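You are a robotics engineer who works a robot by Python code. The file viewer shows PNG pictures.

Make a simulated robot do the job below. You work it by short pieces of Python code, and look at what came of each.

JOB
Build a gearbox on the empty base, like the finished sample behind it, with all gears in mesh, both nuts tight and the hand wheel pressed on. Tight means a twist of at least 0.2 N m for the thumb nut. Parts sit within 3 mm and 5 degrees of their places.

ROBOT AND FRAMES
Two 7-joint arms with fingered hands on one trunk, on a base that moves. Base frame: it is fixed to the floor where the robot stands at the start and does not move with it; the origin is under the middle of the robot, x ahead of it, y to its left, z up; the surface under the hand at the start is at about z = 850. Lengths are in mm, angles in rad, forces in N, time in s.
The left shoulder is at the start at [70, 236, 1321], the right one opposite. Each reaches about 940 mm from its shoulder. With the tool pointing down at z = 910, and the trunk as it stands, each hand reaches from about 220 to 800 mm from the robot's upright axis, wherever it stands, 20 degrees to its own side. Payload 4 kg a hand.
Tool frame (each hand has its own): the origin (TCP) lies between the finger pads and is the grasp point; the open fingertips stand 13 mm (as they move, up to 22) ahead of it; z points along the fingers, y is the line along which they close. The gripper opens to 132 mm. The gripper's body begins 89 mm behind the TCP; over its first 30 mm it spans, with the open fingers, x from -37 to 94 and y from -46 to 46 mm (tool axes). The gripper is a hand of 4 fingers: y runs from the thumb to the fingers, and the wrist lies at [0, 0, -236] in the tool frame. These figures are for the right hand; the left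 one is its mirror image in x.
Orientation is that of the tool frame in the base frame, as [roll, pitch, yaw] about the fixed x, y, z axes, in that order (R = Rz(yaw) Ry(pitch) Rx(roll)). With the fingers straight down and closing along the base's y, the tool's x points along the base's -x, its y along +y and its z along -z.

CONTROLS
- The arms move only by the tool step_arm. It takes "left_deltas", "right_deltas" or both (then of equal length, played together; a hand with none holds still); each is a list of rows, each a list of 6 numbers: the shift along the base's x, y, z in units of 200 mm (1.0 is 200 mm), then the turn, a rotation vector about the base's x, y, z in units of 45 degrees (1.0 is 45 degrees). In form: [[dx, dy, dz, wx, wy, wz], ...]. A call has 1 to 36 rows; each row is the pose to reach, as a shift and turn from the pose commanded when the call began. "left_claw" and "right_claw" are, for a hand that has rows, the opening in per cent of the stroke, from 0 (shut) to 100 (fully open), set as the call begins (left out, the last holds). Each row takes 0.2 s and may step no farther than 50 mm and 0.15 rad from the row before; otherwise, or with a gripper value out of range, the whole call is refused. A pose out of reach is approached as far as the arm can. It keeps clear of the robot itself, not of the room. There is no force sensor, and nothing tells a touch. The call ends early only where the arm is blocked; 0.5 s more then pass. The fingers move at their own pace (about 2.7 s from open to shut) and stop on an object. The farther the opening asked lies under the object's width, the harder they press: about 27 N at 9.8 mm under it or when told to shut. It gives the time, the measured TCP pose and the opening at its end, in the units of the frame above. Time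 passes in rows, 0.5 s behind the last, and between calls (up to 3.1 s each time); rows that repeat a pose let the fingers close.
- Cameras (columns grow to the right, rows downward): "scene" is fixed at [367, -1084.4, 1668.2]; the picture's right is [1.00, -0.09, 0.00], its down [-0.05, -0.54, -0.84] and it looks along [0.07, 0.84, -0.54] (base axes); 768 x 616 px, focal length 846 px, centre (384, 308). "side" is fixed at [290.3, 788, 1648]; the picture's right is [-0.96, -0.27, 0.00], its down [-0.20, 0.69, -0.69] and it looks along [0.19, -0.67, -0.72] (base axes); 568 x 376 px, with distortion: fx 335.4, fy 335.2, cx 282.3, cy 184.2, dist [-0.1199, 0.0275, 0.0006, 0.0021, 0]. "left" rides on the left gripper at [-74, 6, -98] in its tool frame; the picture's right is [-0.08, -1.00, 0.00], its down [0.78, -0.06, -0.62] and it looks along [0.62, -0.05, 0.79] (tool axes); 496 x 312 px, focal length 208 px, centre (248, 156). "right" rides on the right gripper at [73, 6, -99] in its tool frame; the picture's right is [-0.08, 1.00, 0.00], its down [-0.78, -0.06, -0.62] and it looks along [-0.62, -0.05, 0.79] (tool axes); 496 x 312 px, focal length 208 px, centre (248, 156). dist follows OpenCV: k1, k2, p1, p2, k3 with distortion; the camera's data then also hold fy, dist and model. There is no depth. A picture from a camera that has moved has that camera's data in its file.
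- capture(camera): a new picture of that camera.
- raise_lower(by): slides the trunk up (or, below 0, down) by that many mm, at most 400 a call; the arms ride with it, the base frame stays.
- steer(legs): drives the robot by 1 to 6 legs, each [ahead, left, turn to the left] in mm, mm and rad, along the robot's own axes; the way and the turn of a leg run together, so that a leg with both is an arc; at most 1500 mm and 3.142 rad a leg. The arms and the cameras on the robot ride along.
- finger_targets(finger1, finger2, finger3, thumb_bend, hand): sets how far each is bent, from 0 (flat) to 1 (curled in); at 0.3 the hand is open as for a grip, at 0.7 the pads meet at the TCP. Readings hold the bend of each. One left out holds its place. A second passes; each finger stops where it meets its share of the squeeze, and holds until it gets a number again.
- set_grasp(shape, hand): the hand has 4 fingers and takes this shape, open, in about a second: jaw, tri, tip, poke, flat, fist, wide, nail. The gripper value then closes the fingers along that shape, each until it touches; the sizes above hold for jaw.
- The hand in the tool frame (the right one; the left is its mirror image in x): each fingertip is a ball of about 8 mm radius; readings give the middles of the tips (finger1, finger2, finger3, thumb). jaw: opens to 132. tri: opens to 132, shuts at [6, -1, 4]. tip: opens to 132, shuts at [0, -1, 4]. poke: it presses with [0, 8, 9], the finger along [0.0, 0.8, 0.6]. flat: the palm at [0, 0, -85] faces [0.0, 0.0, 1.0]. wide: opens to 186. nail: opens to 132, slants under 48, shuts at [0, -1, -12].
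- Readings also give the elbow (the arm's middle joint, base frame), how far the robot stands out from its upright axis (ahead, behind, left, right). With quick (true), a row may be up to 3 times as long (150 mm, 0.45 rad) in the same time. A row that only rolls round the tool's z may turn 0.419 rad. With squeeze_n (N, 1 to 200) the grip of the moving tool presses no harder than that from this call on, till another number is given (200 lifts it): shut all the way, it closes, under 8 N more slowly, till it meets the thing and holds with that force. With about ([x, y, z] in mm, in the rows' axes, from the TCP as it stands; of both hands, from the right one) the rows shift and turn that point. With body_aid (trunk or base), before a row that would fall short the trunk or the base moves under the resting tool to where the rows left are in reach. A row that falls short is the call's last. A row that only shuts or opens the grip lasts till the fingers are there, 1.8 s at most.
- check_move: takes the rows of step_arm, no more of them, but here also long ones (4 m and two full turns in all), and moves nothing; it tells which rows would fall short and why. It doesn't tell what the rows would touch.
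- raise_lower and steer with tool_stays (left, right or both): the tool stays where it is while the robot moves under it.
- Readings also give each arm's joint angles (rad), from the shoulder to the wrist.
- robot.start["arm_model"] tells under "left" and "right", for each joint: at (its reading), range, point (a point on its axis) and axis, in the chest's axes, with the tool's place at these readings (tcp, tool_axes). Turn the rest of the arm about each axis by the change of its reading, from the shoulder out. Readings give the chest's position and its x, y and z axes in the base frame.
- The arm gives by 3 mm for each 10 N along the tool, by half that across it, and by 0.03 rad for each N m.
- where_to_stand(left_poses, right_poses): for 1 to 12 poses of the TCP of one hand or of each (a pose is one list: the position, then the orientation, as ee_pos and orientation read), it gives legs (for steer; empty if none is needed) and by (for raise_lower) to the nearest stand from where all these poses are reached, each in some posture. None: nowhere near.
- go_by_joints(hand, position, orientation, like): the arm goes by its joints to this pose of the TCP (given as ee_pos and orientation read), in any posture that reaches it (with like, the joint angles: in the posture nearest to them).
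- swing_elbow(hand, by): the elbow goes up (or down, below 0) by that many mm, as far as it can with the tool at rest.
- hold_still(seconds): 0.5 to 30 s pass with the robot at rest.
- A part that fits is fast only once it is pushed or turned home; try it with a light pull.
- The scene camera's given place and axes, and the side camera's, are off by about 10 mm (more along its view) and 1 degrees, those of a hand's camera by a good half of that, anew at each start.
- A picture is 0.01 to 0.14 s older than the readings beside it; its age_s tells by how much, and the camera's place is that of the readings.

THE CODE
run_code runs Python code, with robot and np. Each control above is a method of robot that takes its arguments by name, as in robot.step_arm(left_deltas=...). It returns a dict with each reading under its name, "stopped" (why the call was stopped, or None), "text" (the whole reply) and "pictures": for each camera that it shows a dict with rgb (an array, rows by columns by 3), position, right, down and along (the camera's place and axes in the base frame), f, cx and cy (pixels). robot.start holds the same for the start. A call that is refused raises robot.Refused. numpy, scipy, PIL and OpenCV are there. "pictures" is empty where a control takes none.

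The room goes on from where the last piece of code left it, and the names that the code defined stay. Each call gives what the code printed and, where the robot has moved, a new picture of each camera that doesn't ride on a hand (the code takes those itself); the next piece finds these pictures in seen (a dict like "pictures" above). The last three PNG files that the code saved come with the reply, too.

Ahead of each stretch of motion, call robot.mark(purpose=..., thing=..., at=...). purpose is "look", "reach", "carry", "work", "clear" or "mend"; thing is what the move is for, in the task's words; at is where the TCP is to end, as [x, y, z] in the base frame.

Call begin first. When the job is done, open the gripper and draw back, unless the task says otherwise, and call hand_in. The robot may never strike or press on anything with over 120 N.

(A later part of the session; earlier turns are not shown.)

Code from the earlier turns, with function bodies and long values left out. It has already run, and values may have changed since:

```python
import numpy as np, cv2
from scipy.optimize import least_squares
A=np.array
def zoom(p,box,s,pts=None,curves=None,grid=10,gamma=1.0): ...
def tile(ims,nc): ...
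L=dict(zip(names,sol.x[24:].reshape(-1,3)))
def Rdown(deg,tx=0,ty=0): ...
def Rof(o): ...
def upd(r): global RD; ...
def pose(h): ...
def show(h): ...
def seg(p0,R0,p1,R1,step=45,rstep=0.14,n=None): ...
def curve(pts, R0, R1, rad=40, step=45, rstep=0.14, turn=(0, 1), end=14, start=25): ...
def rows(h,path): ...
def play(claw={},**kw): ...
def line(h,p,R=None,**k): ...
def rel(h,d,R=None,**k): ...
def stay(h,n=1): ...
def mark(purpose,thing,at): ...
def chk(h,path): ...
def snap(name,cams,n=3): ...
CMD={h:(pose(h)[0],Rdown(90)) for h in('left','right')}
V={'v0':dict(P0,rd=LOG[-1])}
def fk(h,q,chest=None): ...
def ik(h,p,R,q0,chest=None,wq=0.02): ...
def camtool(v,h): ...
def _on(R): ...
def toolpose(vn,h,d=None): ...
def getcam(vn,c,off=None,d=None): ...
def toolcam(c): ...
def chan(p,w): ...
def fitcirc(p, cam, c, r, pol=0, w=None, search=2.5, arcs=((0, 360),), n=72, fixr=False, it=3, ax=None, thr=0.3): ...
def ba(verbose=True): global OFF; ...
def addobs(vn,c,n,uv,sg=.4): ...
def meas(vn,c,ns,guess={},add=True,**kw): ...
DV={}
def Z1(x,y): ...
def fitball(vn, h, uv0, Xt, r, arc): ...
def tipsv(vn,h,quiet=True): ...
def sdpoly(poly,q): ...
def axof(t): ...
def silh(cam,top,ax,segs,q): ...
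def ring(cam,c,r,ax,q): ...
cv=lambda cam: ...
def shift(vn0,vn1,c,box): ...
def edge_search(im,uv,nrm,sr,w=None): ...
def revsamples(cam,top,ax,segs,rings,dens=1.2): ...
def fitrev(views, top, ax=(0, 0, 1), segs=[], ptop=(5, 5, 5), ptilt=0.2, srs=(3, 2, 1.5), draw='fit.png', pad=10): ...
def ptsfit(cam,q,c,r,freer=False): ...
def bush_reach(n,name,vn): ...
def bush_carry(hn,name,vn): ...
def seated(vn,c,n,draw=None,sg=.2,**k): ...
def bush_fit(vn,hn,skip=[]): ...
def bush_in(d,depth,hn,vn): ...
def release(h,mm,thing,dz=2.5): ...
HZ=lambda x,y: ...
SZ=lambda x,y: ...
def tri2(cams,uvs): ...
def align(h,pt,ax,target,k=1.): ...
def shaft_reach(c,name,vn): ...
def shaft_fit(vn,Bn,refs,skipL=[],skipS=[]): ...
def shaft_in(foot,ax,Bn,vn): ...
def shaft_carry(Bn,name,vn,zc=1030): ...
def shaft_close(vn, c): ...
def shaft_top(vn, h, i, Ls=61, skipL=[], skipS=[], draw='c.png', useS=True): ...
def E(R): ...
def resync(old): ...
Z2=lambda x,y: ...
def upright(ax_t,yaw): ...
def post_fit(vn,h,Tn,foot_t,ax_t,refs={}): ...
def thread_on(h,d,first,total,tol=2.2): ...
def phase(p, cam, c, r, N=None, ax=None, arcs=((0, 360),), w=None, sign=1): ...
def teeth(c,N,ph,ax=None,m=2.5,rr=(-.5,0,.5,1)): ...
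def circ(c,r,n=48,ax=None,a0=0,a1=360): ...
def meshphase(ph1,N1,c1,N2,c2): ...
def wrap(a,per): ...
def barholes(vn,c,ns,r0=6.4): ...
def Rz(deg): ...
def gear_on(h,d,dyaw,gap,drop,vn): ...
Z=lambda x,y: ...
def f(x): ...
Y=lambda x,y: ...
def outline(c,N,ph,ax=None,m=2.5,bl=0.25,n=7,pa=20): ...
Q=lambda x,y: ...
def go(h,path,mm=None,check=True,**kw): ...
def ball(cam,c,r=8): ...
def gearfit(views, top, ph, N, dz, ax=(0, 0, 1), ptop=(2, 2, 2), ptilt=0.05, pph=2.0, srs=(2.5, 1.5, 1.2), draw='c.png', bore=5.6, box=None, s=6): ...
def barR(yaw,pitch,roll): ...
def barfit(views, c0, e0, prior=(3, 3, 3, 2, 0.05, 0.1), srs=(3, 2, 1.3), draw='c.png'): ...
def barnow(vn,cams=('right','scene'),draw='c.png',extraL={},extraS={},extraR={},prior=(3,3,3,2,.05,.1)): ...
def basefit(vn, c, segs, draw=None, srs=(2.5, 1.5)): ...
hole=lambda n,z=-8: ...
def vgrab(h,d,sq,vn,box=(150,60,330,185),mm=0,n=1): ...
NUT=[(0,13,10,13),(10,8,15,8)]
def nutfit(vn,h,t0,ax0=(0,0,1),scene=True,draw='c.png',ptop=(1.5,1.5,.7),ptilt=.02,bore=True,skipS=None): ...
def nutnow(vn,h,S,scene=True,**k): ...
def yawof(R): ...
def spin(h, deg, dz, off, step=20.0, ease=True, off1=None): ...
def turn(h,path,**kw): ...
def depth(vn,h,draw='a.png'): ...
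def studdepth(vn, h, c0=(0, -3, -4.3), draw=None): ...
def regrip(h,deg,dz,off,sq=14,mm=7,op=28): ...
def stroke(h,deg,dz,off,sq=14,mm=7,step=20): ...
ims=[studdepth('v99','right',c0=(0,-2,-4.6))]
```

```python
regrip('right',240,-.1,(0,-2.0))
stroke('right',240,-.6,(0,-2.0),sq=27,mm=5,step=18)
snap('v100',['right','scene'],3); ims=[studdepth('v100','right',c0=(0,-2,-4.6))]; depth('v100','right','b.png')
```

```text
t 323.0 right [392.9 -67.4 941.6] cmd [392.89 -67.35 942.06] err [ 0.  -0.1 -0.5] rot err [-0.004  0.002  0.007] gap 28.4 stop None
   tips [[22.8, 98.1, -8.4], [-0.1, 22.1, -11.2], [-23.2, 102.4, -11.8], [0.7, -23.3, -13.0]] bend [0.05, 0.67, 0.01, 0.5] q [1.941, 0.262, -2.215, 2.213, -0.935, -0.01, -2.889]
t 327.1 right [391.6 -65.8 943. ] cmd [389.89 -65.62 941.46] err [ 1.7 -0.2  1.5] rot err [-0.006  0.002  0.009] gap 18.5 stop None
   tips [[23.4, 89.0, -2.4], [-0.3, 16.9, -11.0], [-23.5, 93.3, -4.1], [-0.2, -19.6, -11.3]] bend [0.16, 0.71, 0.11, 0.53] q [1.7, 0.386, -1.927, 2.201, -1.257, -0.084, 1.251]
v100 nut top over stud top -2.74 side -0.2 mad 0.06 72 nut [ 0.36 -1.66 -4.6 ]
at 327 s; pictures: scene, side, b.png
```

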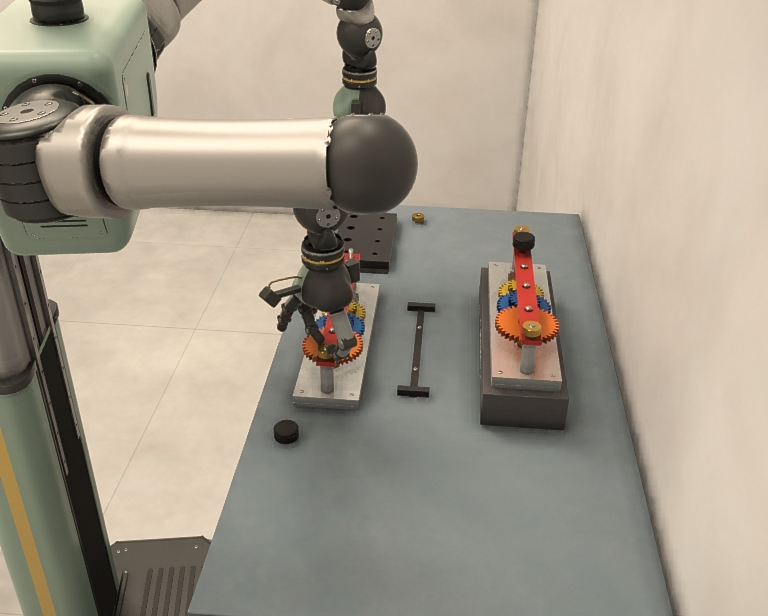

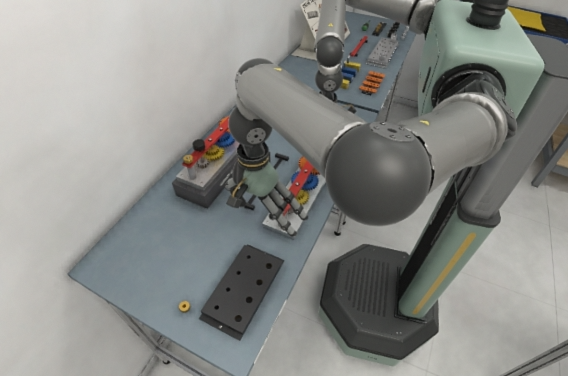

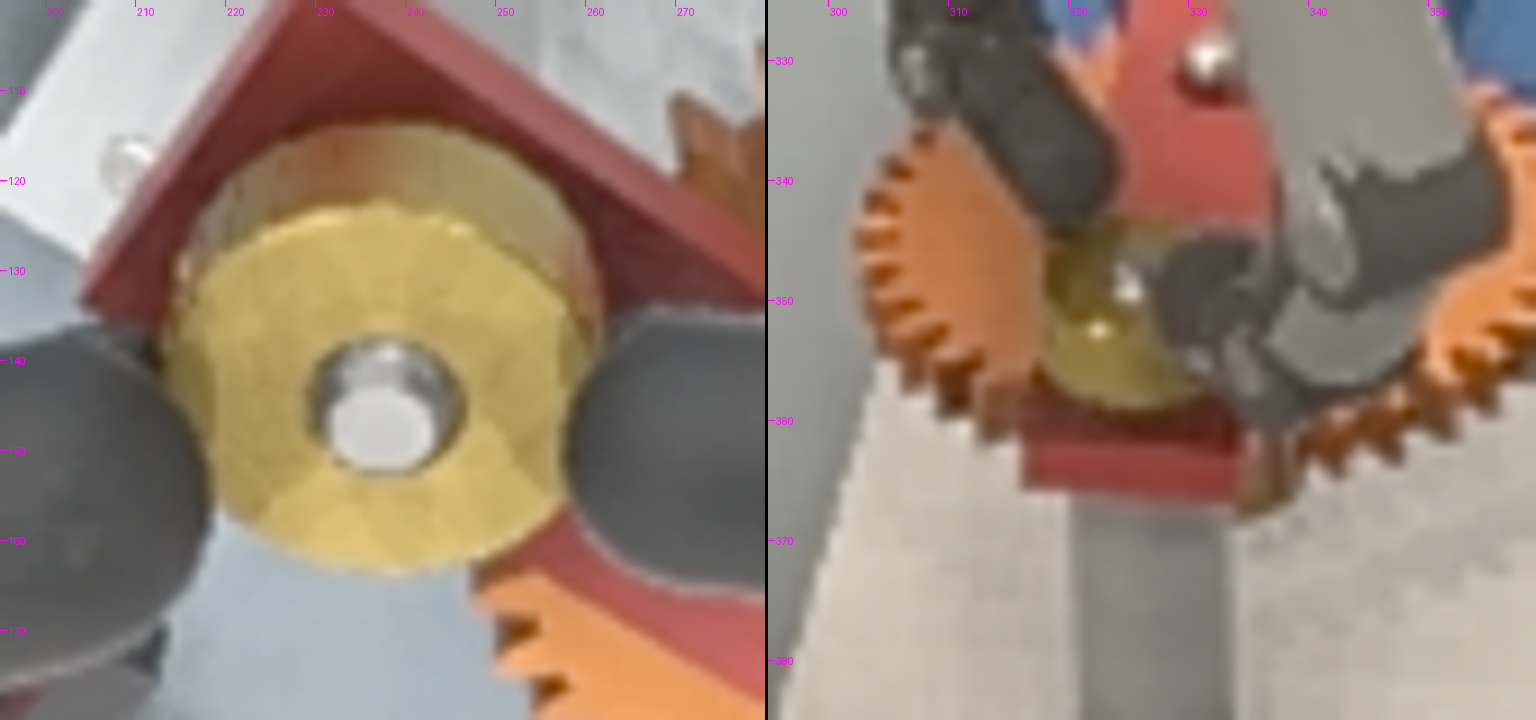

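```python
def relpose(vref,vn,h,mask,zs):
    # change of the hand's pose between two pictures, from features tracked on the still scene (depth from planes at heights zs)
    g=lambda n:cv2.cvtColor(np.clip(V[n][h]['f32'],0,255).astype(np.uint8),cv2.COLOR_RGB2GRAY)
    a,b=g(vref),g(vn); P=cv2.goodFeaturesToTrack(a,300,.01,4,mask=mask); Q,st,_=cv2.calcOpticalFlowPyrLK(a,b,P,None,winSize=(11,11),maxLevel=1,criteria=(3,50,1e-3))
    P=P[st[:,0]==1,0]+.5; Q=Q[st[:,0]==1,0]+.5; c0=getcam(vref,h); X=A([c0.onz(u,zs(u)) for u in P]); p,R=toolpose(vref,h)
    d0=DV.get((vref,h),np.zeros(6))
    f=lambda d:(getcam(vref,h,d=d0+d).proj(X)-Q).ravel()
    so=least_squares(f,np.zeros(6),loss='cauchy',f_scale=.15,x_scale=[1,1,1,.003,.003,.003]); return so.x,np.median(np.abs(so.fun)),len(P),P
mask=np.zeros((312,496),np.uint8); cv2.fillPoly(mask,[np.int32([[185,118],[255,8],[270,8],[410,150],[395,160],[368,150],[345,128],[290,125],[262,108],[232,88],[200,128]])],255); cv2.fillPoly(mask,[np.int32([[185,185],[215,180],[260,205],[345,230],[340,255],[320,305],[150,262],[140,215]])],255)
c0=getcam('v97','right')
def zs(u):
    X=c0.onz(u,912)
    if np.linalg.norm((X-L['B4'])[:2])<50: return 912
    if u[1]<160: return 870
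    return 880 if u[1]>215+(u[0]-140)*.33 else 855
for n in('v91','v94','v96','v98','v99','v100'):
    d,m,k,P=relpose('v97',n,'right',mask,zs); print(n,d[:3].round(2),(d[3:]*1e3).round(1),round(m,2),k,'q7',V[n]['rd']['right_joint angles'][6])
zoom(V['v97']['right'],(0,0,496,312),3,pts=P).save('a.png')
```

```text
v91 [-0.56  0.74  3.19] [-4.2  4.8  3.2] 0.24 212 q7 1.262
v94 [ 0.64 -0.02  2.13] [0.5 2.7 1.7] 0.15 213 q7 1.262
v96 [-0.    0.11  0.99] [-4.6  0.3  2.2] 0.11 212 q7 1.267
v98 [ 0.01  0.06 -0.5 ] [1.4 2.1 0.5] 0.11 213 q7 1.26
v99 [-0.01  0.54 -1.81] [-2.9  1.6  1.6] 0.15 212 q7 1.262
v100 [ 0.88 -0.04 -2.11] [-6.1  2.2  8.8] 0.17 211 q7 1.251
at 327 s; pictures: a.png
```

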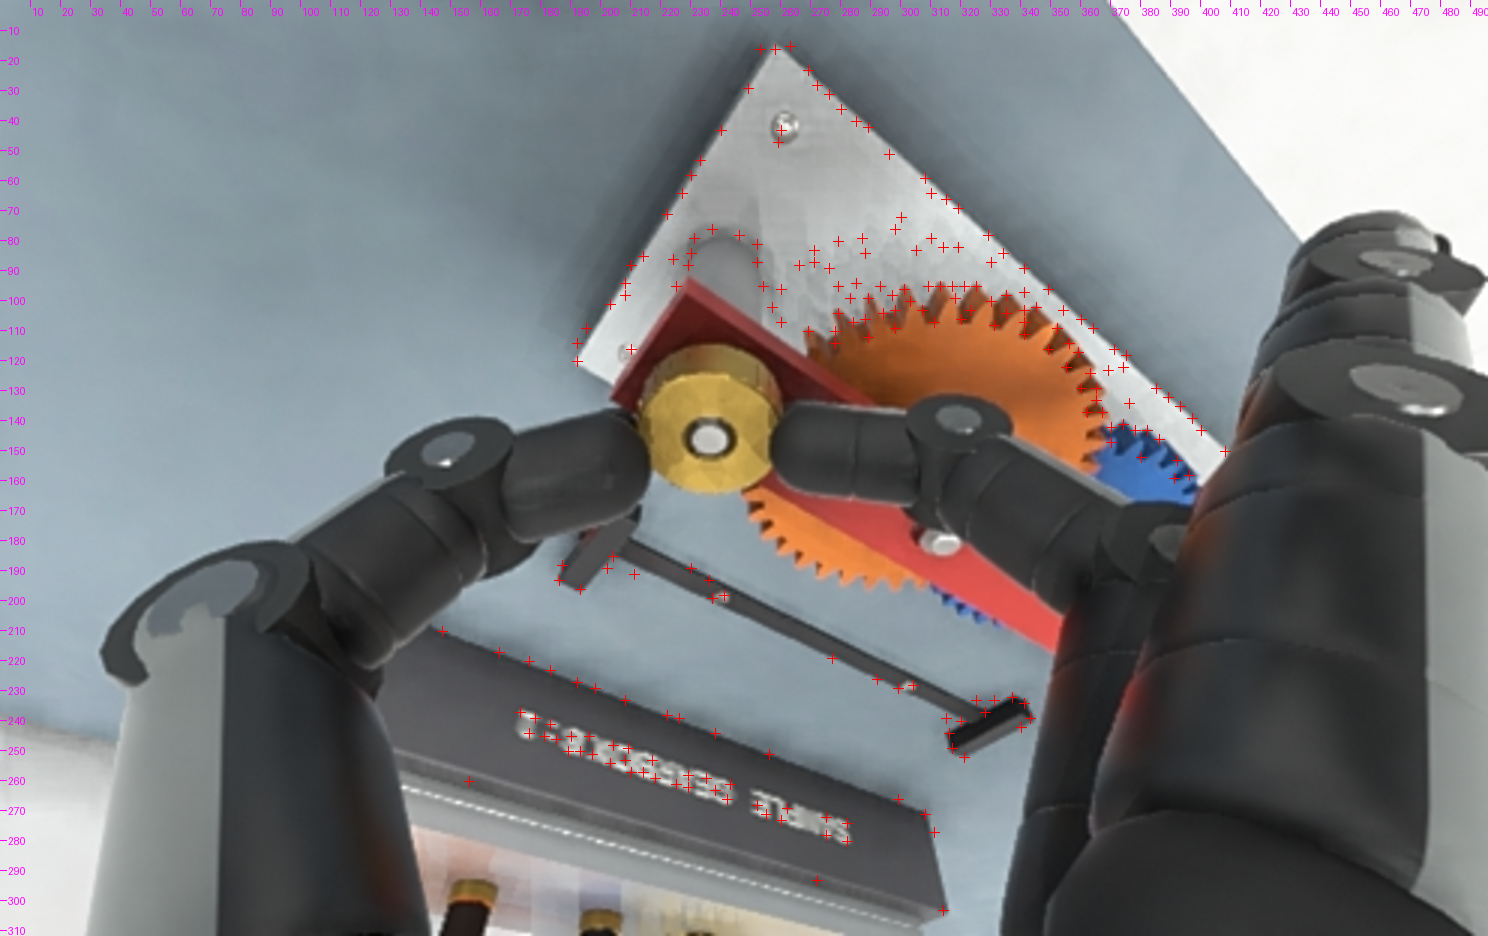

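```python
p0,R0=CMD['right']
path=stay('right')+spin('right',60,-5.2,(0,-2.0),step=15)
turn('right',path,mm=33)
snap('v101',['right','scene'],3); depth('v101','right','a.png')
```

```text
t 329.7 right [389.  -65.6 936.6] cmd [388.89 -67.35 936.26] err [0.1 1.7 0.3] rot err [0.001 0.001 0.009] gap 33.2 stop None
   tips [[23.5, 101.7, -11.8], [-0.1, 24.3, -10.8], [-22.7, 101.6, -11.8], [-0.2, -26.1, -11.2]] bend [0.01, 0.65, 0.01, 0.5] q [1.754, 0.363, -2.012, 2.208, -1.166, -0.082, 0.211]
at 330 s; pictures: scene, side, a.png
```

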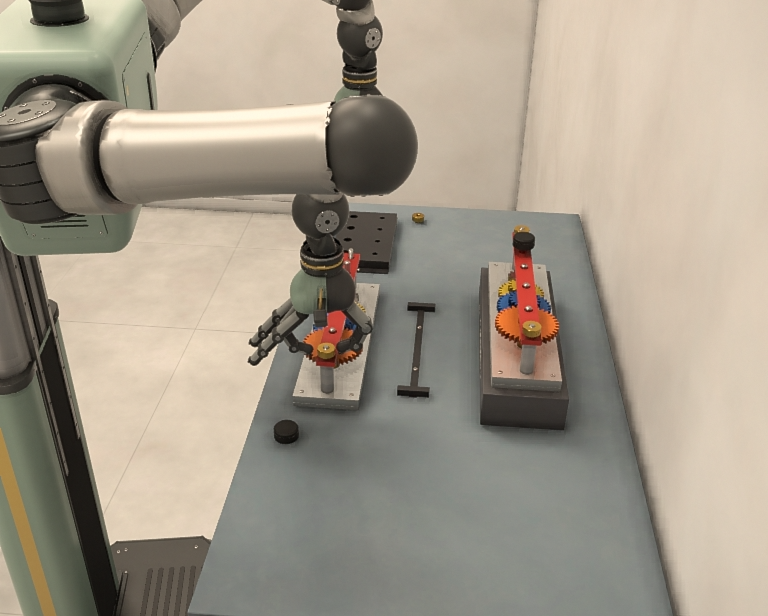

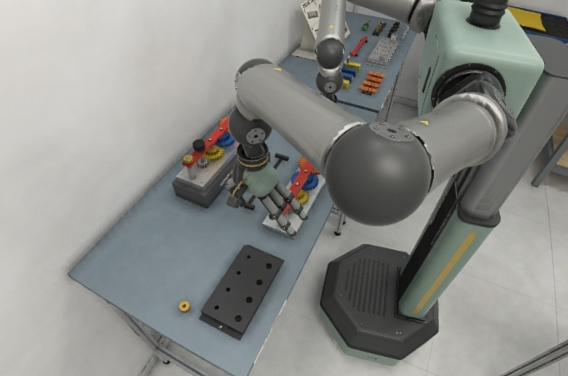

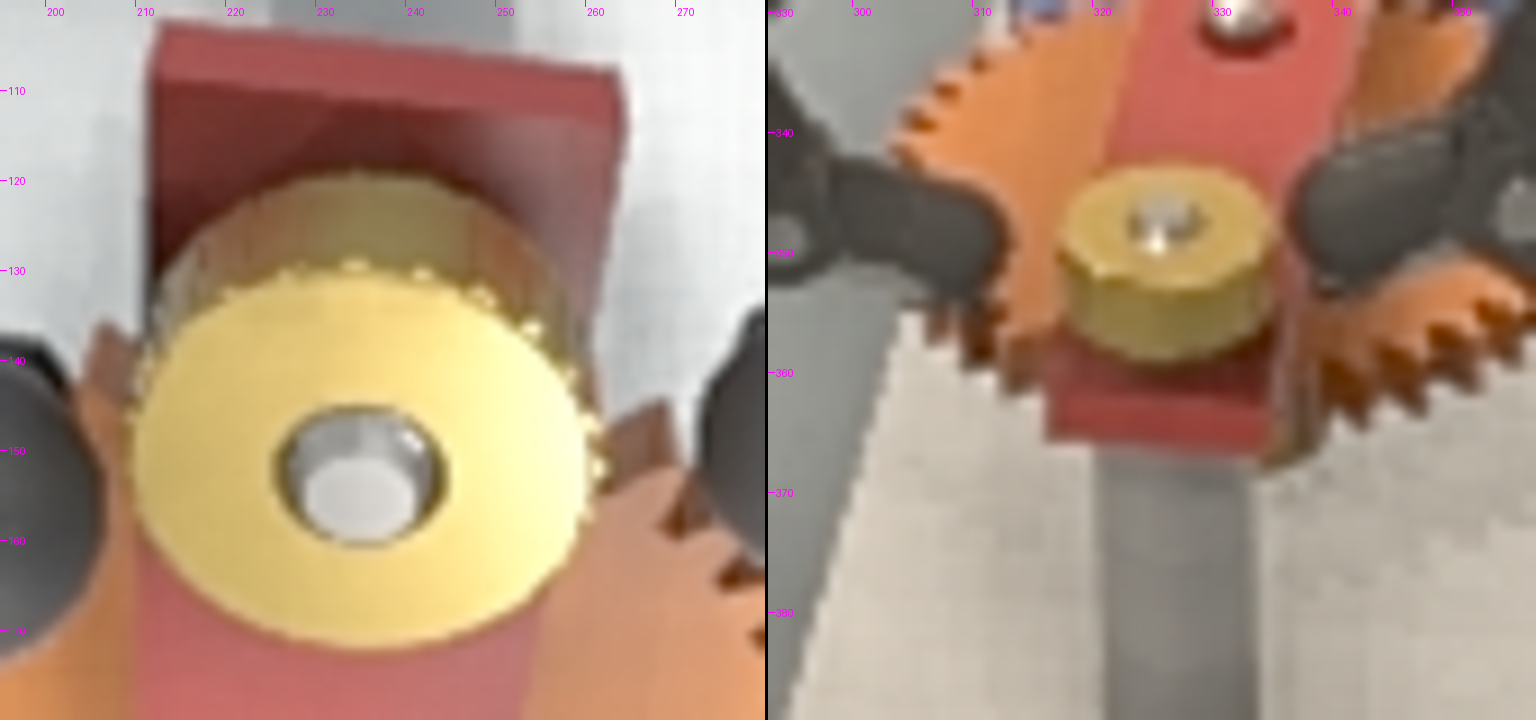

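```python
vn='v101'; v=V[vn]; p,Rm=toolpose(vn,'right'); cr=getcam(vn,'right'); cs=getcam(vn,'scene')
basefit(vn,'right',[('cNR','cNL',.005,.12),('cFR','cFL',.005,.12),('cNR','cFR',.02,.98)]); p,Rm=toolpose(vn,'right'); cr=getcam(vn,'right')
top,ax=fitrev([dict(p=v['right'],cam=cr,rings=[(0,13)],segs=NUT[:1]),dict(p=v['scene'],cam=cs,k=.6,rings=[(0,13)],segs=NUT[:1])],[390.55,-66.7,948],segs=NUT,ptop=(.3,.3,2),ptilt=1e-4,draw='c.png'); print(p,'nut top in tool',Rm.T@(top-p))
v3=V['v63']; c3=getcam('v63','scene')
t2,_=fitrev([dict(p=v3['scene'],cam=c3,k=.6,rings=[(0,13)],segs=NUT[:1]),dict(p=v3['right'],cam=getcam('v63','right'),k=.6,rings=[(0,13)],segs=[])],L['smpNutR']-[0,0,1],segs=NUT,ptop=(1,1,2),ptilt=1e-4,draw='b.png'); print('sample nut over its base',t2[2]-L['smpC'][2],'ours',top[2]-L['cNR'][2])
```

```text
v101 right d [-0.74 -0.41 -0.19] [-0.1  0.1  0.4] mad 0.14 64
fit top [390.67 -66.95 948.61] tilt [ 0. -0.] sd [0.048 0.122 0.153 0.    0.   ] mad 0.25
[388.263 -66.009 936.405] nut top in tool [  0.952  -2.385 -12.212]
fit top [ 681.01 -121.35 1008.18] tilt [-0. -0.] sd [0.144 0.174 0.176 0.    0.   ] mad 0.14
sample nut over its base 78.73646143186716 ours 78.96705143052588
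at 330 s; pictures: c.png, b.png
```

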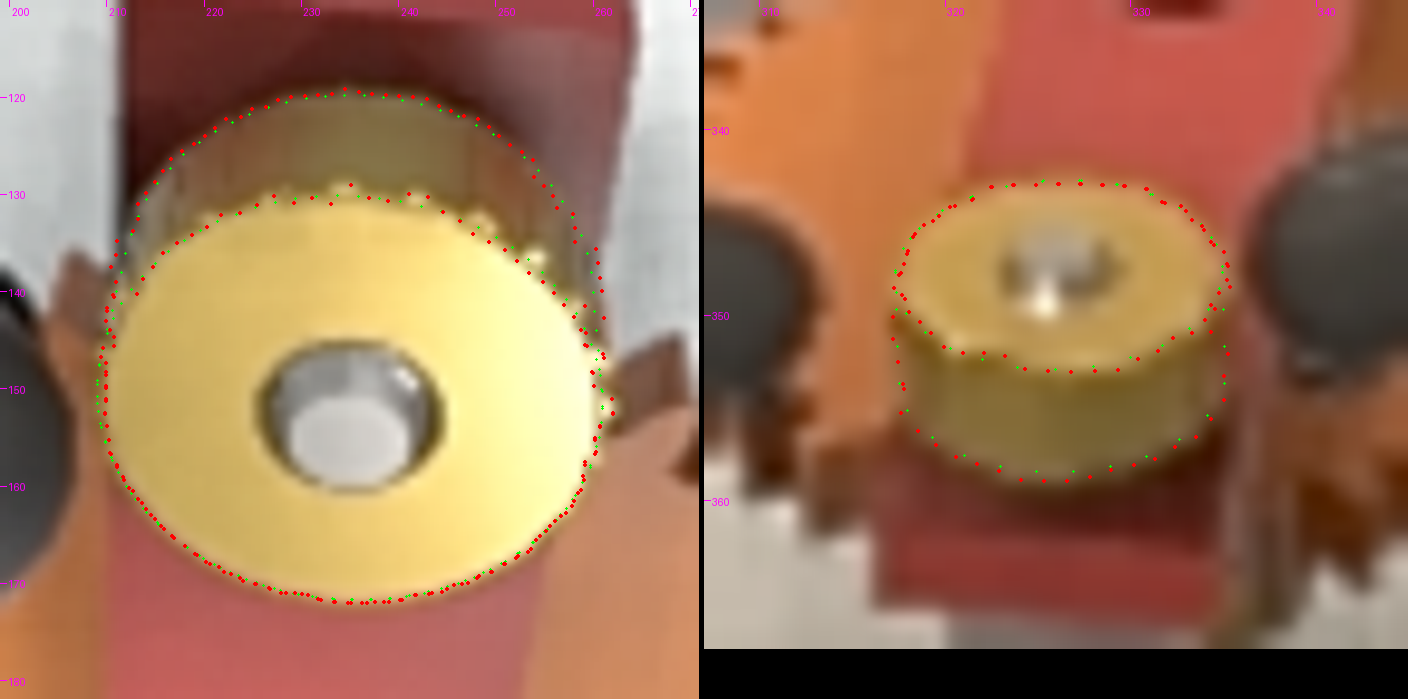

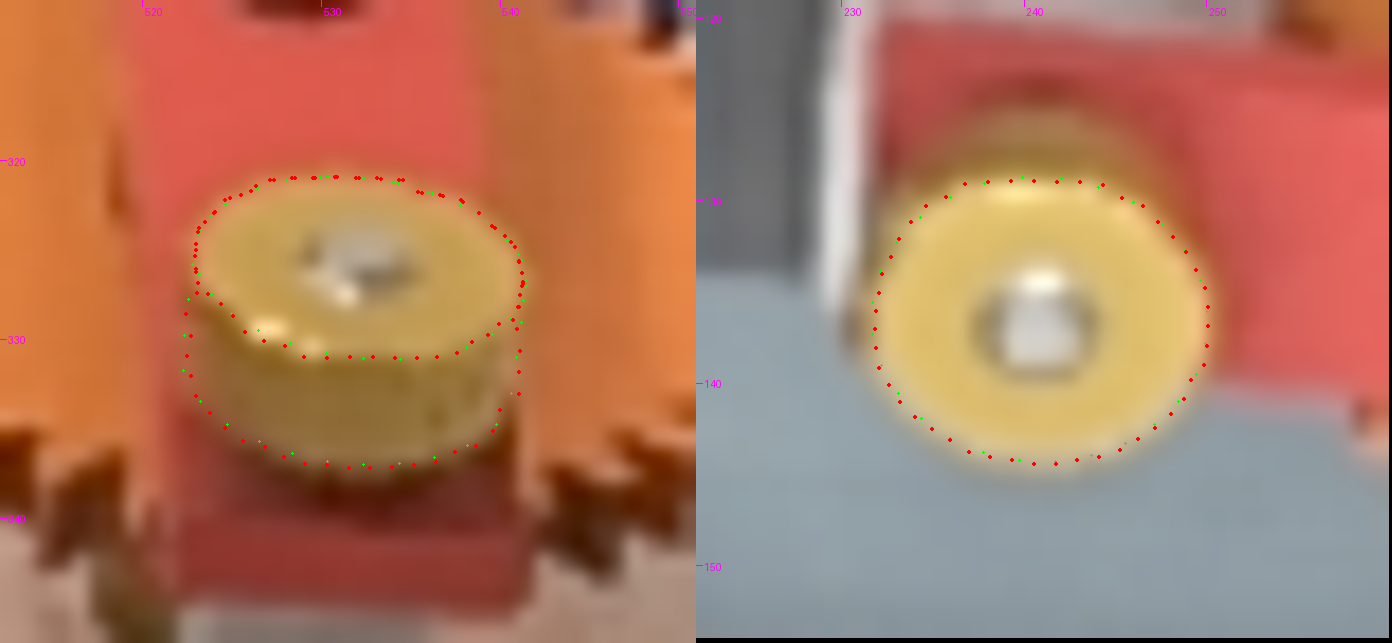

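```python
stroke('right',60,-.6,(0,-2.0),sq=27,mm=5,step=9)
snap('v102',['right','scene'],3); ims=[studdepth('v102','right',c0=(0,-2,-11.5))]; depth('v102','right','b.png')
def relpose(vref,vn,h,mask,zs):
    g=lambda n:cv2.cvtColor(np.clip(V[n][h]['f32'],0,255).astype(np.uint8),cv2.COLOR_RGB2GRAY)
    a,b=g(vref),g(vn); P=cv2.goodFeaturesToTrack(a,300,.01,4,mask=mask); c0=getcam(vref,h); X=A([c0.onz(u,zs(u)) for u in P[:,0]+.5]); d0=DV.get((vref,h),np.zeros(6))
    Q0=(getcam(vn,h).proj(X)-.5).astype(np.float32)[:,None]
    Q,st,_=cv2.calcOpticalFlowPyrLK(a,b,P,Q0.copy(),winSize=(9,9),maxLevel=0,criteria=(3,50,1e-3),flags=cv2.OPTFLOW_USE_INITIAL_FLOW); k=st[:,0]==1; Q=Q[k,0]+.5; X=X[k]
    so=least_squares(lambda d:(getcam(vref,h,d=d0+d).proj(X)-Q).ravel(),np.zeros(6),loss='cauchy',f_scale=.15,x_scale=[1,1,1,.003,.003,.003]); return so.x,np.median(np.abs(so.fun)),len(X)
for n in('v91','v99','v100','v102'):
    d,m,k=relpose('v97',n,'right',mask,zs); print(n,d[:3].round(2),(d[3:]*1e3).round(1),round(m,2),k,'q7',V[n]['rd']['right_joint angles'][6])
```

```text
t 332.5 right [386.6 -67.6 935.7] cmd [389.89 -65.62 935.66] err [-3.3 -2.   0. ] rot err [0.003 0.002 0.013] gap 19.2 stop None
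   tips [[23.2, 78.8, 4.8], [-0.5, 16.3, -11.0], [-22.9, 78.2, 4.4], [0.1, -20.4, -12.7]] bend [0.27, 0.71, 0.27, 0.52] q [1.684, 0.389, -1.943, 2.199, -1.241, -0.105, 1.237]
v102 nut top over stud top -2.6 side -0.52 mad 0.07 72 nut [ -2.85  -1.99 -11.5 ]
v91 [-0.54  0.79  3.18] [-4.3  4.7  3.1] 0.24 211 q7 1.262
v99 [-0.02  0.53 -1.81] [-2.9  1.6  1.6] 0.16 213 q7 1.262
v100 [ 0.9  -0.02 -2.12] [-6.2  2.1  8.8] 0.18 213 q7 1.251
v102 [-1.9  -1.72 -8.66] [ 3.   3.  13.6] 0.46 212 q7 1.237
at 333 s; pictures: scene, side, b.png
```

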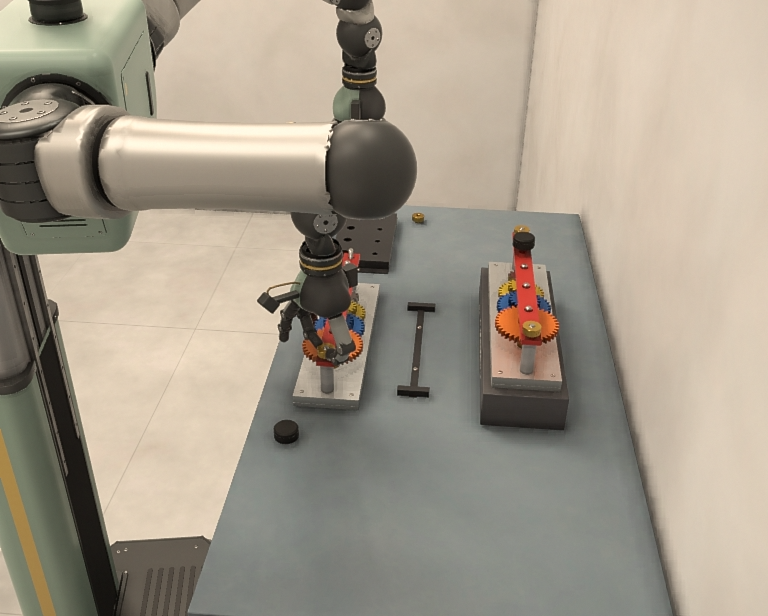

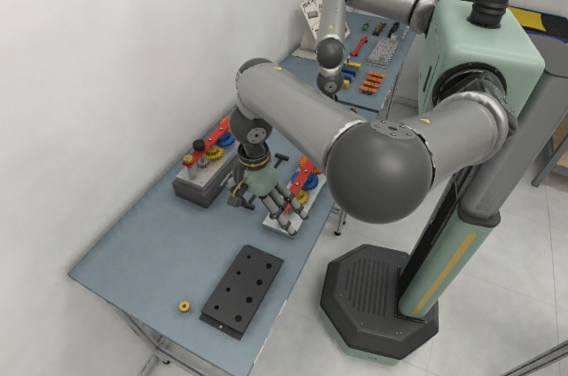

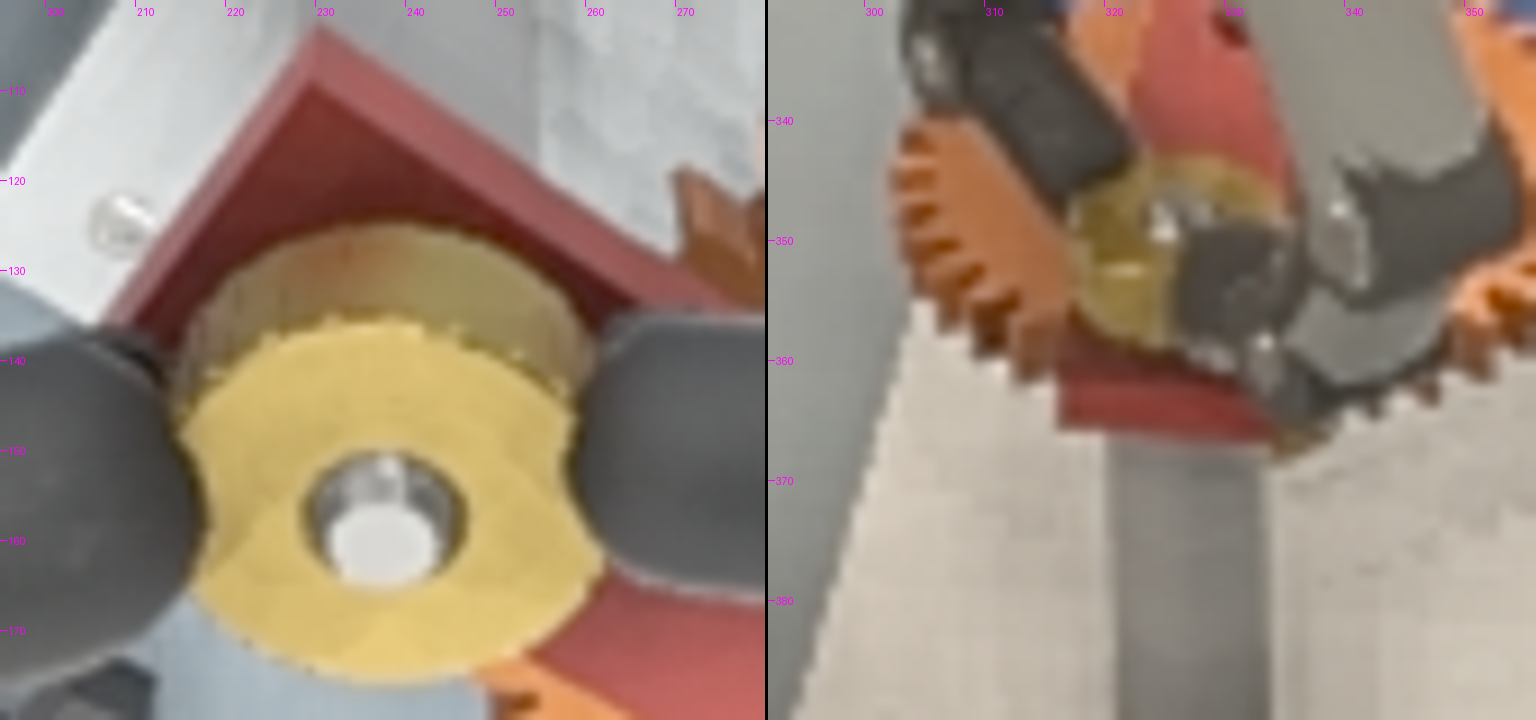

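```python
p0,R0=CMD['right']; mark('clear','right thumb nut',p0+[0,0,45]); go('right',stay('right'),mm=47)
Rw=Rdown(169); hw=A([*L['wheel'][:2],865.6])-Rw@A([0,-2.5,0])+[0,0,26]
pr=curve([p0,p0+[0,0,50],[hw[0]+6,hw[1]+3,950],hw],R0,Rw,rad=[25,25],start=10,end=10,step=30,turn=(.15,.85))
pl0,Rl0=CMD['left']; Rn=Rdown(130); hn=A([608.1,525.7,864.5])-Rn@A([0,-2,0])+[0,0,25]
pl=curve([pl0,[hn[0],hn[1],975],hn],Rl0,Rn,rad=60,end=10,step=42,turn=(0,.8))
print(len(pr),len(pl),chk('right',pr),chk('left',pl))
q,e,m=ik('left',A([445.7,228,945]),Rdown(130),A(RD['left_joint angles'])); print(q.round(2),e,m)
```

```text
t 334.2 right [389.9 -64.7 936.2] cmd [389.89 -65.62 935.66] err [0.  0.9 0.5] rot err [-0.001  0.001  0.008] gap 48.4 stop None
   tips [[23.5, 101.7, -12.5], [-0.4, 31.0, -11.3], [-22.6, 99.8, -9.8], [0.2, -32.9, -13.5]] bend [0.01, 0.59, 0.03, 0.42] q [1.684, 0.386, -1.941, 2.192, -1.243, -0.105, 1.241]
10 9 every row is in reach
right fingertips at the last pose, as now bent (base frame): [[221.0, -147.0, 904.0], [295.0, -138.0, 903.0], [231.0, -102.0, 902.0], [358.0, -150.0, 905.0]] every row is in reach
left fingertips at the last pose, as now bent (base frame): [[565.0, 618.0, 898.0], [586.0, 557.0, 893.0], [527.0, 592.0, 902.0], [636.0, 497.0, 894.0]]
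[ 1.82  0.78 -2.11  2.14 -1.17 -0.04 -1.14] 0.0023933875667556982 0.29506422262560195
at 334 s; pictures: scene, side
```

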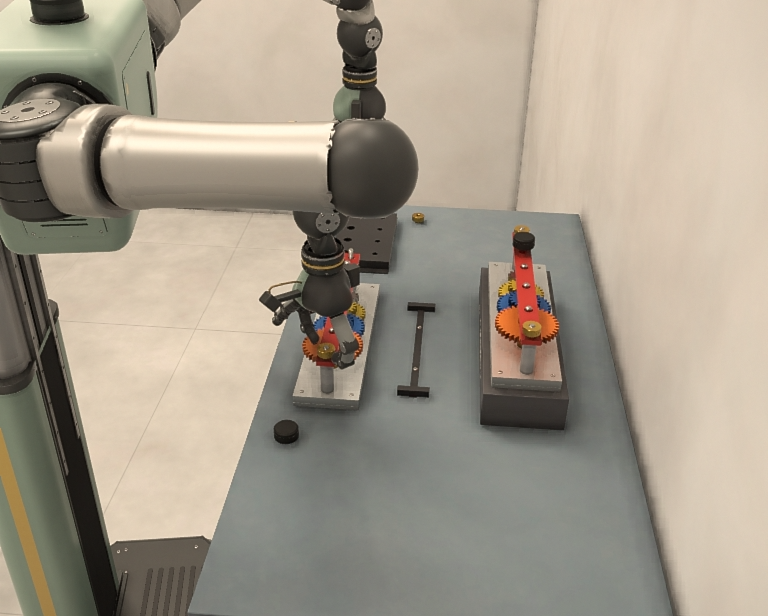

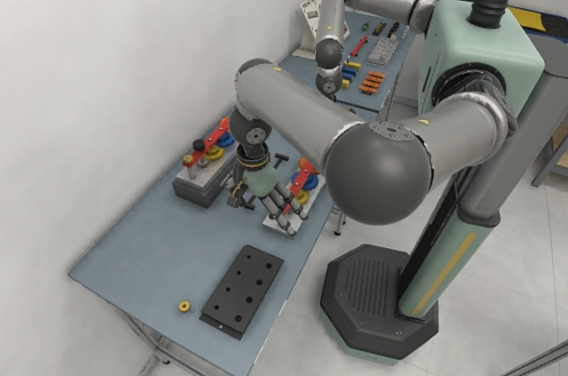

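```python
snap('v103',['right','scene'],4)
for n in('v100','v102','v103'):
    d,m,k=relpose('v97',n,'right',mask,zs); print(n,d[:3].round(2),(d[3:]*1e3).round(1),round(m,2),k,V[n]['rd']['right_joint angles'])
d,m,k=relpose('v103','v102','right',mask,zs); print(d[:3].round(2),(d[3:]*1e3).round(1),m)
depth('v103','right','a.png')
```

```text
v100 [ 0.9  -0.02 -2.12] [-6.2  2.1  8.8] 0.18 213 [1.7, 0.386, -1.927, 2.201, -1.257, -0.084, 1.251]
v102 [-1.9  -1.72 -8.66] [ 3.   3.  13.6] 0.46 212 [1.684, 0.389, -1.943, 2.199, -1.241, -0.105, 1.237]
v103 [ 0.56  0.45 -9.21] [-1.4  3.2  8.5] 0.44 212 [1.684, 0.386, -1.941, 2.192, -1.243, -0.105, 1.241]
[-2.44 -2.09  0.67] [ 2.5 -0.3  5.5] 0.13538276272906558
at 334 s; pictures: a.png
```

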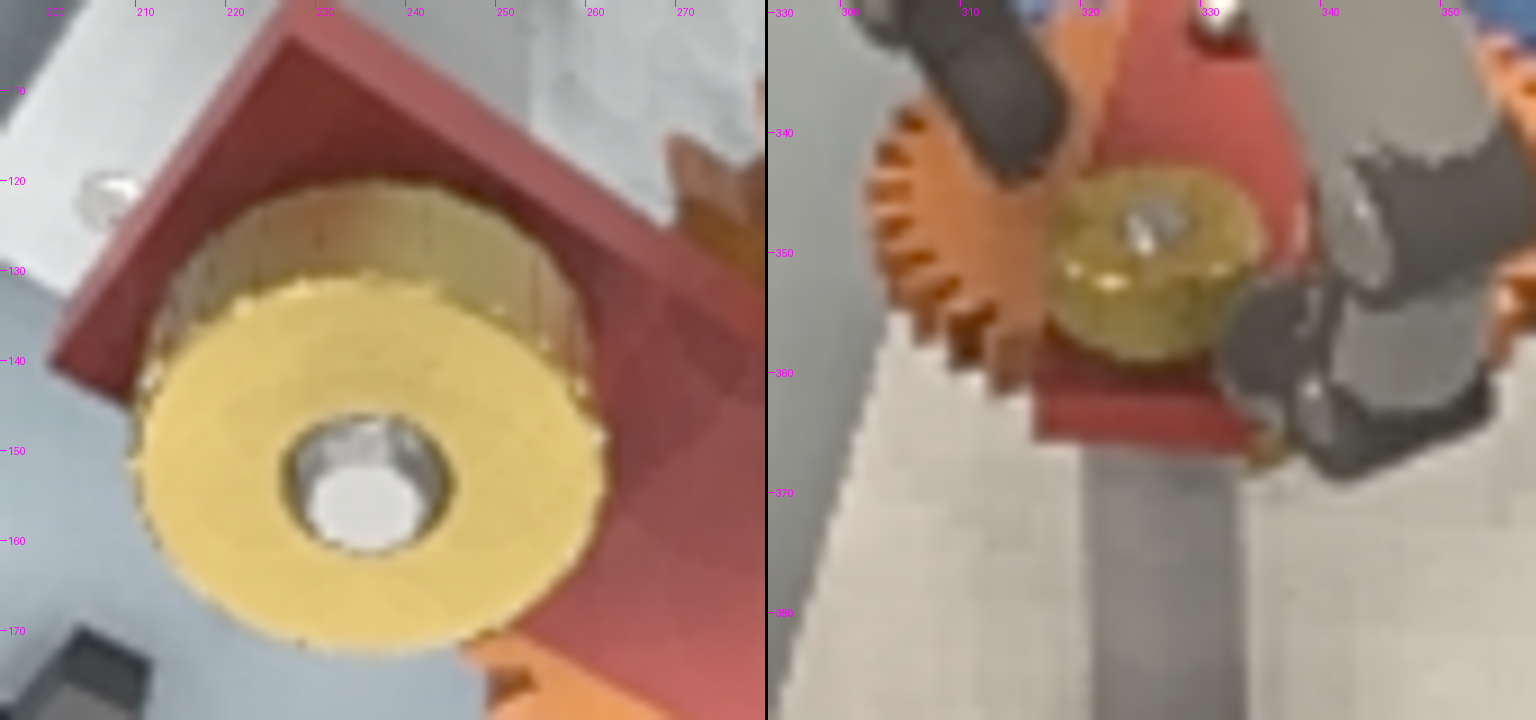

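```python
mark('reach','left thumb nut',hn-[0,0,30])
r=play(claw={'left':37/1.32},left=pl,right=pr); show('left'); show('right')
v=snap('v104',['left','right','scene'],4); cl=getcam('v104','left'); cr=getcam('v104','right')
zoom(v['left'],(0,0,496,312),3,grid=20,pts=[cl.proj(L[n]) for n in('nutL','rFL','rFR','rNL')]).save('a.png')
zoom(v['right'],(0,0,496,312),3,grid=20,pts=[cr.proj(L[n]) for n in('wheel','cNR','cFR')]).save('b.png')
```

```text
t 337.4 left [609.7 527.3 889.5] cmd [606.81 527.23 889.5 ] err [2.9 0.1 0. ] rot err [0.003 0.    0.003] gap 36.3 stop None
   tips [[-22.8, 102.0, -11.3], [-0.3, 25.7, -10.8], [23.1, 100.1, -9.9], [-0.2, -27.7, -12.4]] bend [0.01, 0.63, 0.02, 0.46] q [1.602, 0.853, -2.136, 0.997, -1.112, 0.297, -2.236]
t 337.4 right [ 325.3 -144.8  891.8] cmd [ 325.34 -144.03  891.6 ] err [-0.  -0.8  0.2] rot err [0.001 0.001 0.003] gap 48.4 stop None
   tips [[23.5, 101.7, -12.5], [-0.4, 31.0, -11.3], [-22.6, 99.8, -9.8], [0.2, -32.9, -13.5]] bend [0.01, 0.59, 0.03, 0.42] q [1.623, 0.572, -2.142, 2.396, -1.148, -0.36, 0.349]
at 337 s; pictures: scene, side, a.png, b.png
```

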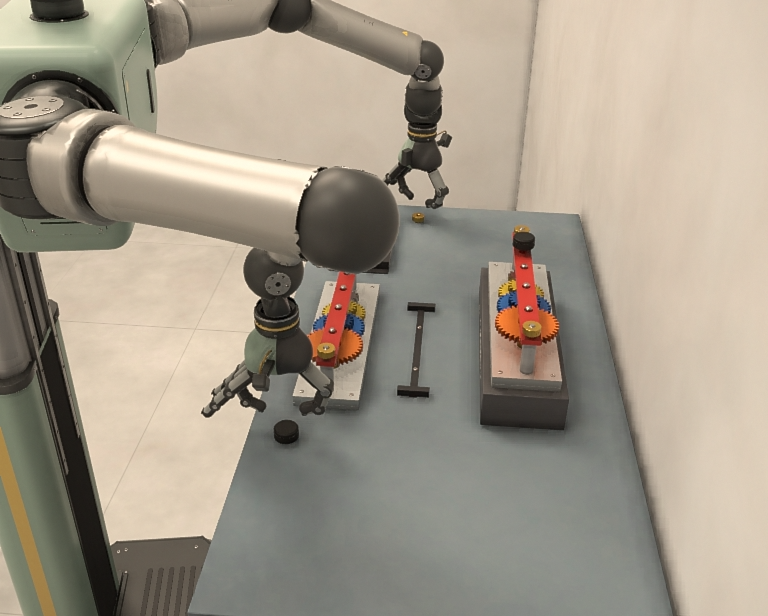

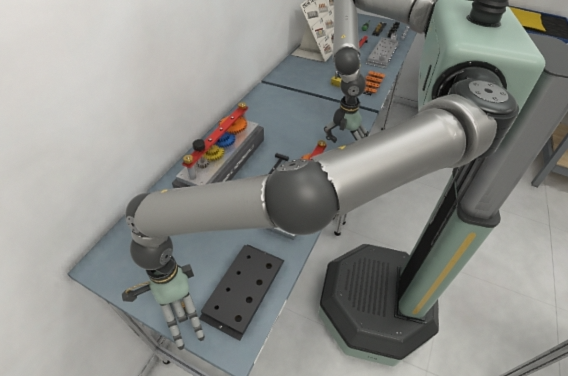

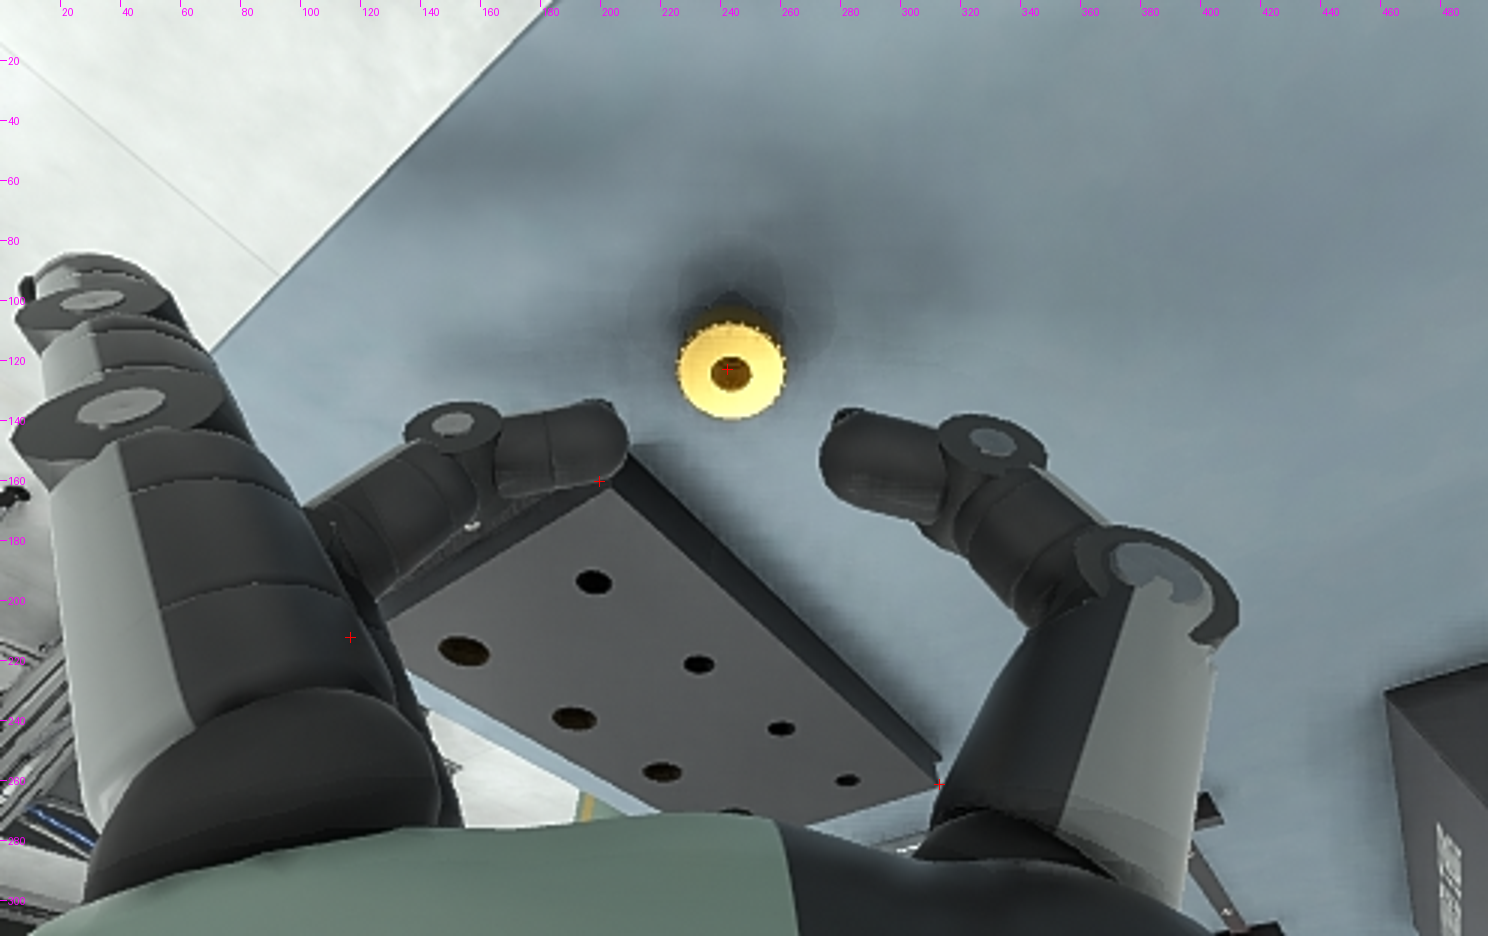

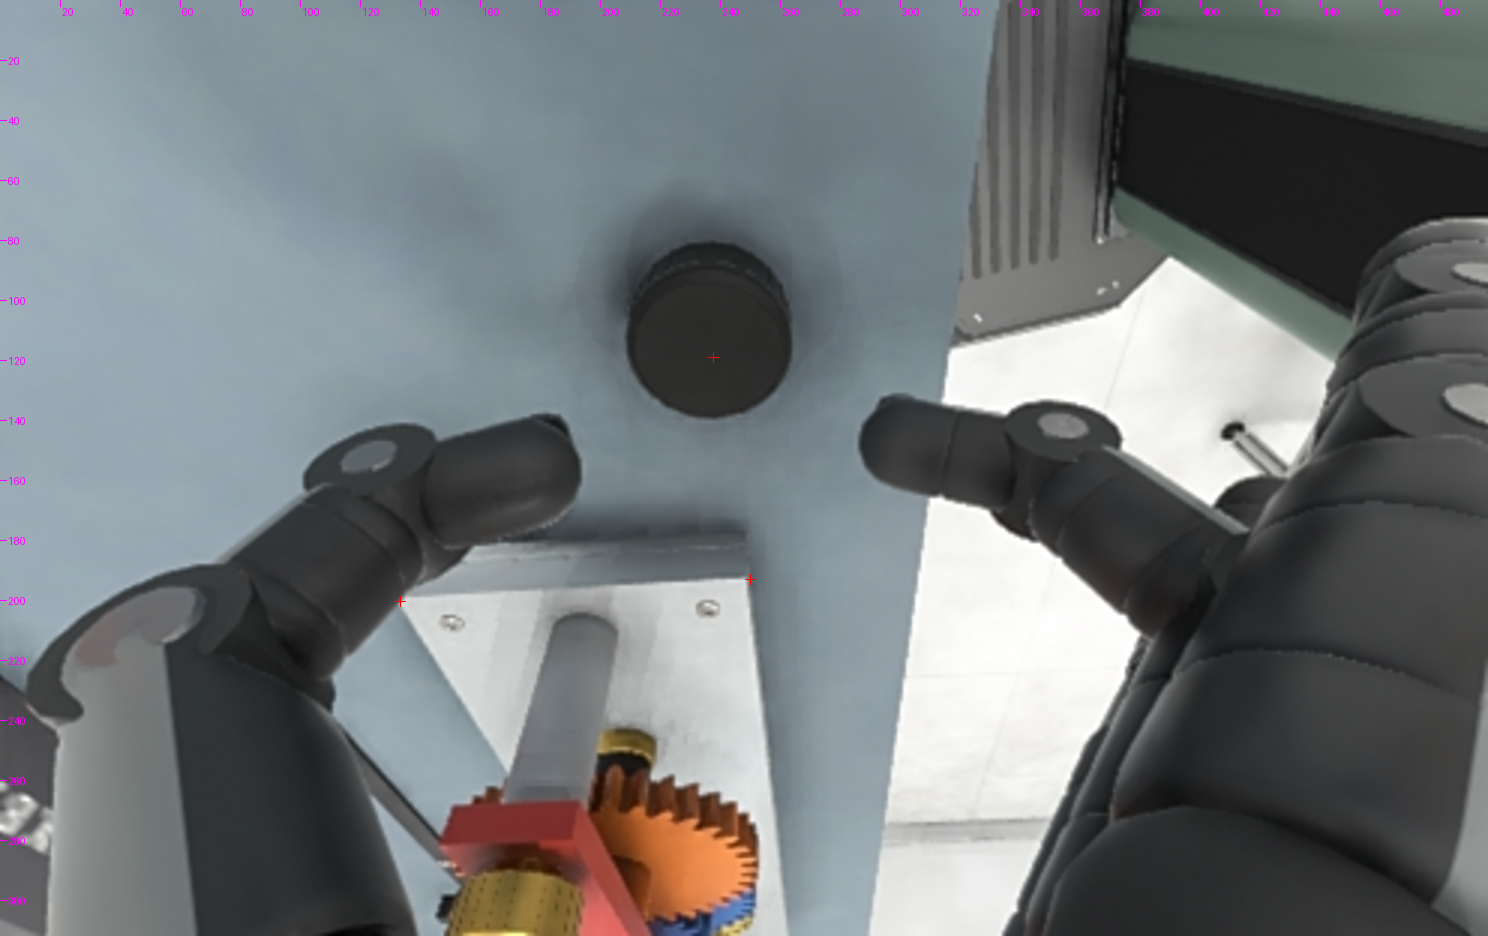

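```python
CMD['left']=(CMD['left'][0]+[2.6,.6,.2],CMD['left'][1])
vn='v104'; v=V[vn]; cs=getcam(vn,'scene'); p,Rm=toolpose(vn,'left')
top,ax=fitrev([dict(p=v['left'],cam=cl,rings=[(0,13),(0,4.6)]),dict(p=v['scene'],cam=cs,k=.5)],[608.1,525.7,864.6],segs=NUT,ptop=(2,2,.4),ptilt=1e-4,draw='c.png')
print(Rm.T@(top-p)); d=(top-p)-Rm@A([0,-2.2,-5.6]); print(d)
vgrab('left',d,14,'v105',mm=7)
```

```text
fit top [607.6  524.12 864.28] tilt [-0. -0.] sd [0.103 0.092 0.205 0.    0.   ] mad 0.21
[ 3.703 -1.141 25.212]
[ -3.518  -1.477 -30.816]
t 338.3 left [607.4 527.9 859.2] cmd [605.9  526.35 858.88] err [1.5 1.5 0.3] rot err [0.003 0.    0.003] gap 36.3 stop None
   tips [[-22.8, 102.0, -11.3], [-0.3, 25.7, -10.8], [23.1, 100.1, -9.9], [-0.2, -27.7, -12.4]] bend [0.01, 0.63, 0.02, 0.46] q [1.532, 0.834, -2.131, 0.96, -1.054, 0.298, -2.229]
t 339.6 left [607.6 527.9 860.3] cmd [605.9  526.35 858.88] err [1.7 1.5 1.4] rot err [0.003 0.    0.003] gap 18.0 stop None
   tips [[-22.5, 96.5, -7.7], [0.5, 15.0, -11.1], [23.3, 95.7, -5.8], [-0.1, -22.2, -12.4]] bend [0.07, 0.71, 0.08, 0.51] q [1.534, 0.836, -2.131, 0.962, -1.054, 0.297, -2.229]
at 340 s; pictures: scene, side, c.png, a.png, b.png
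```

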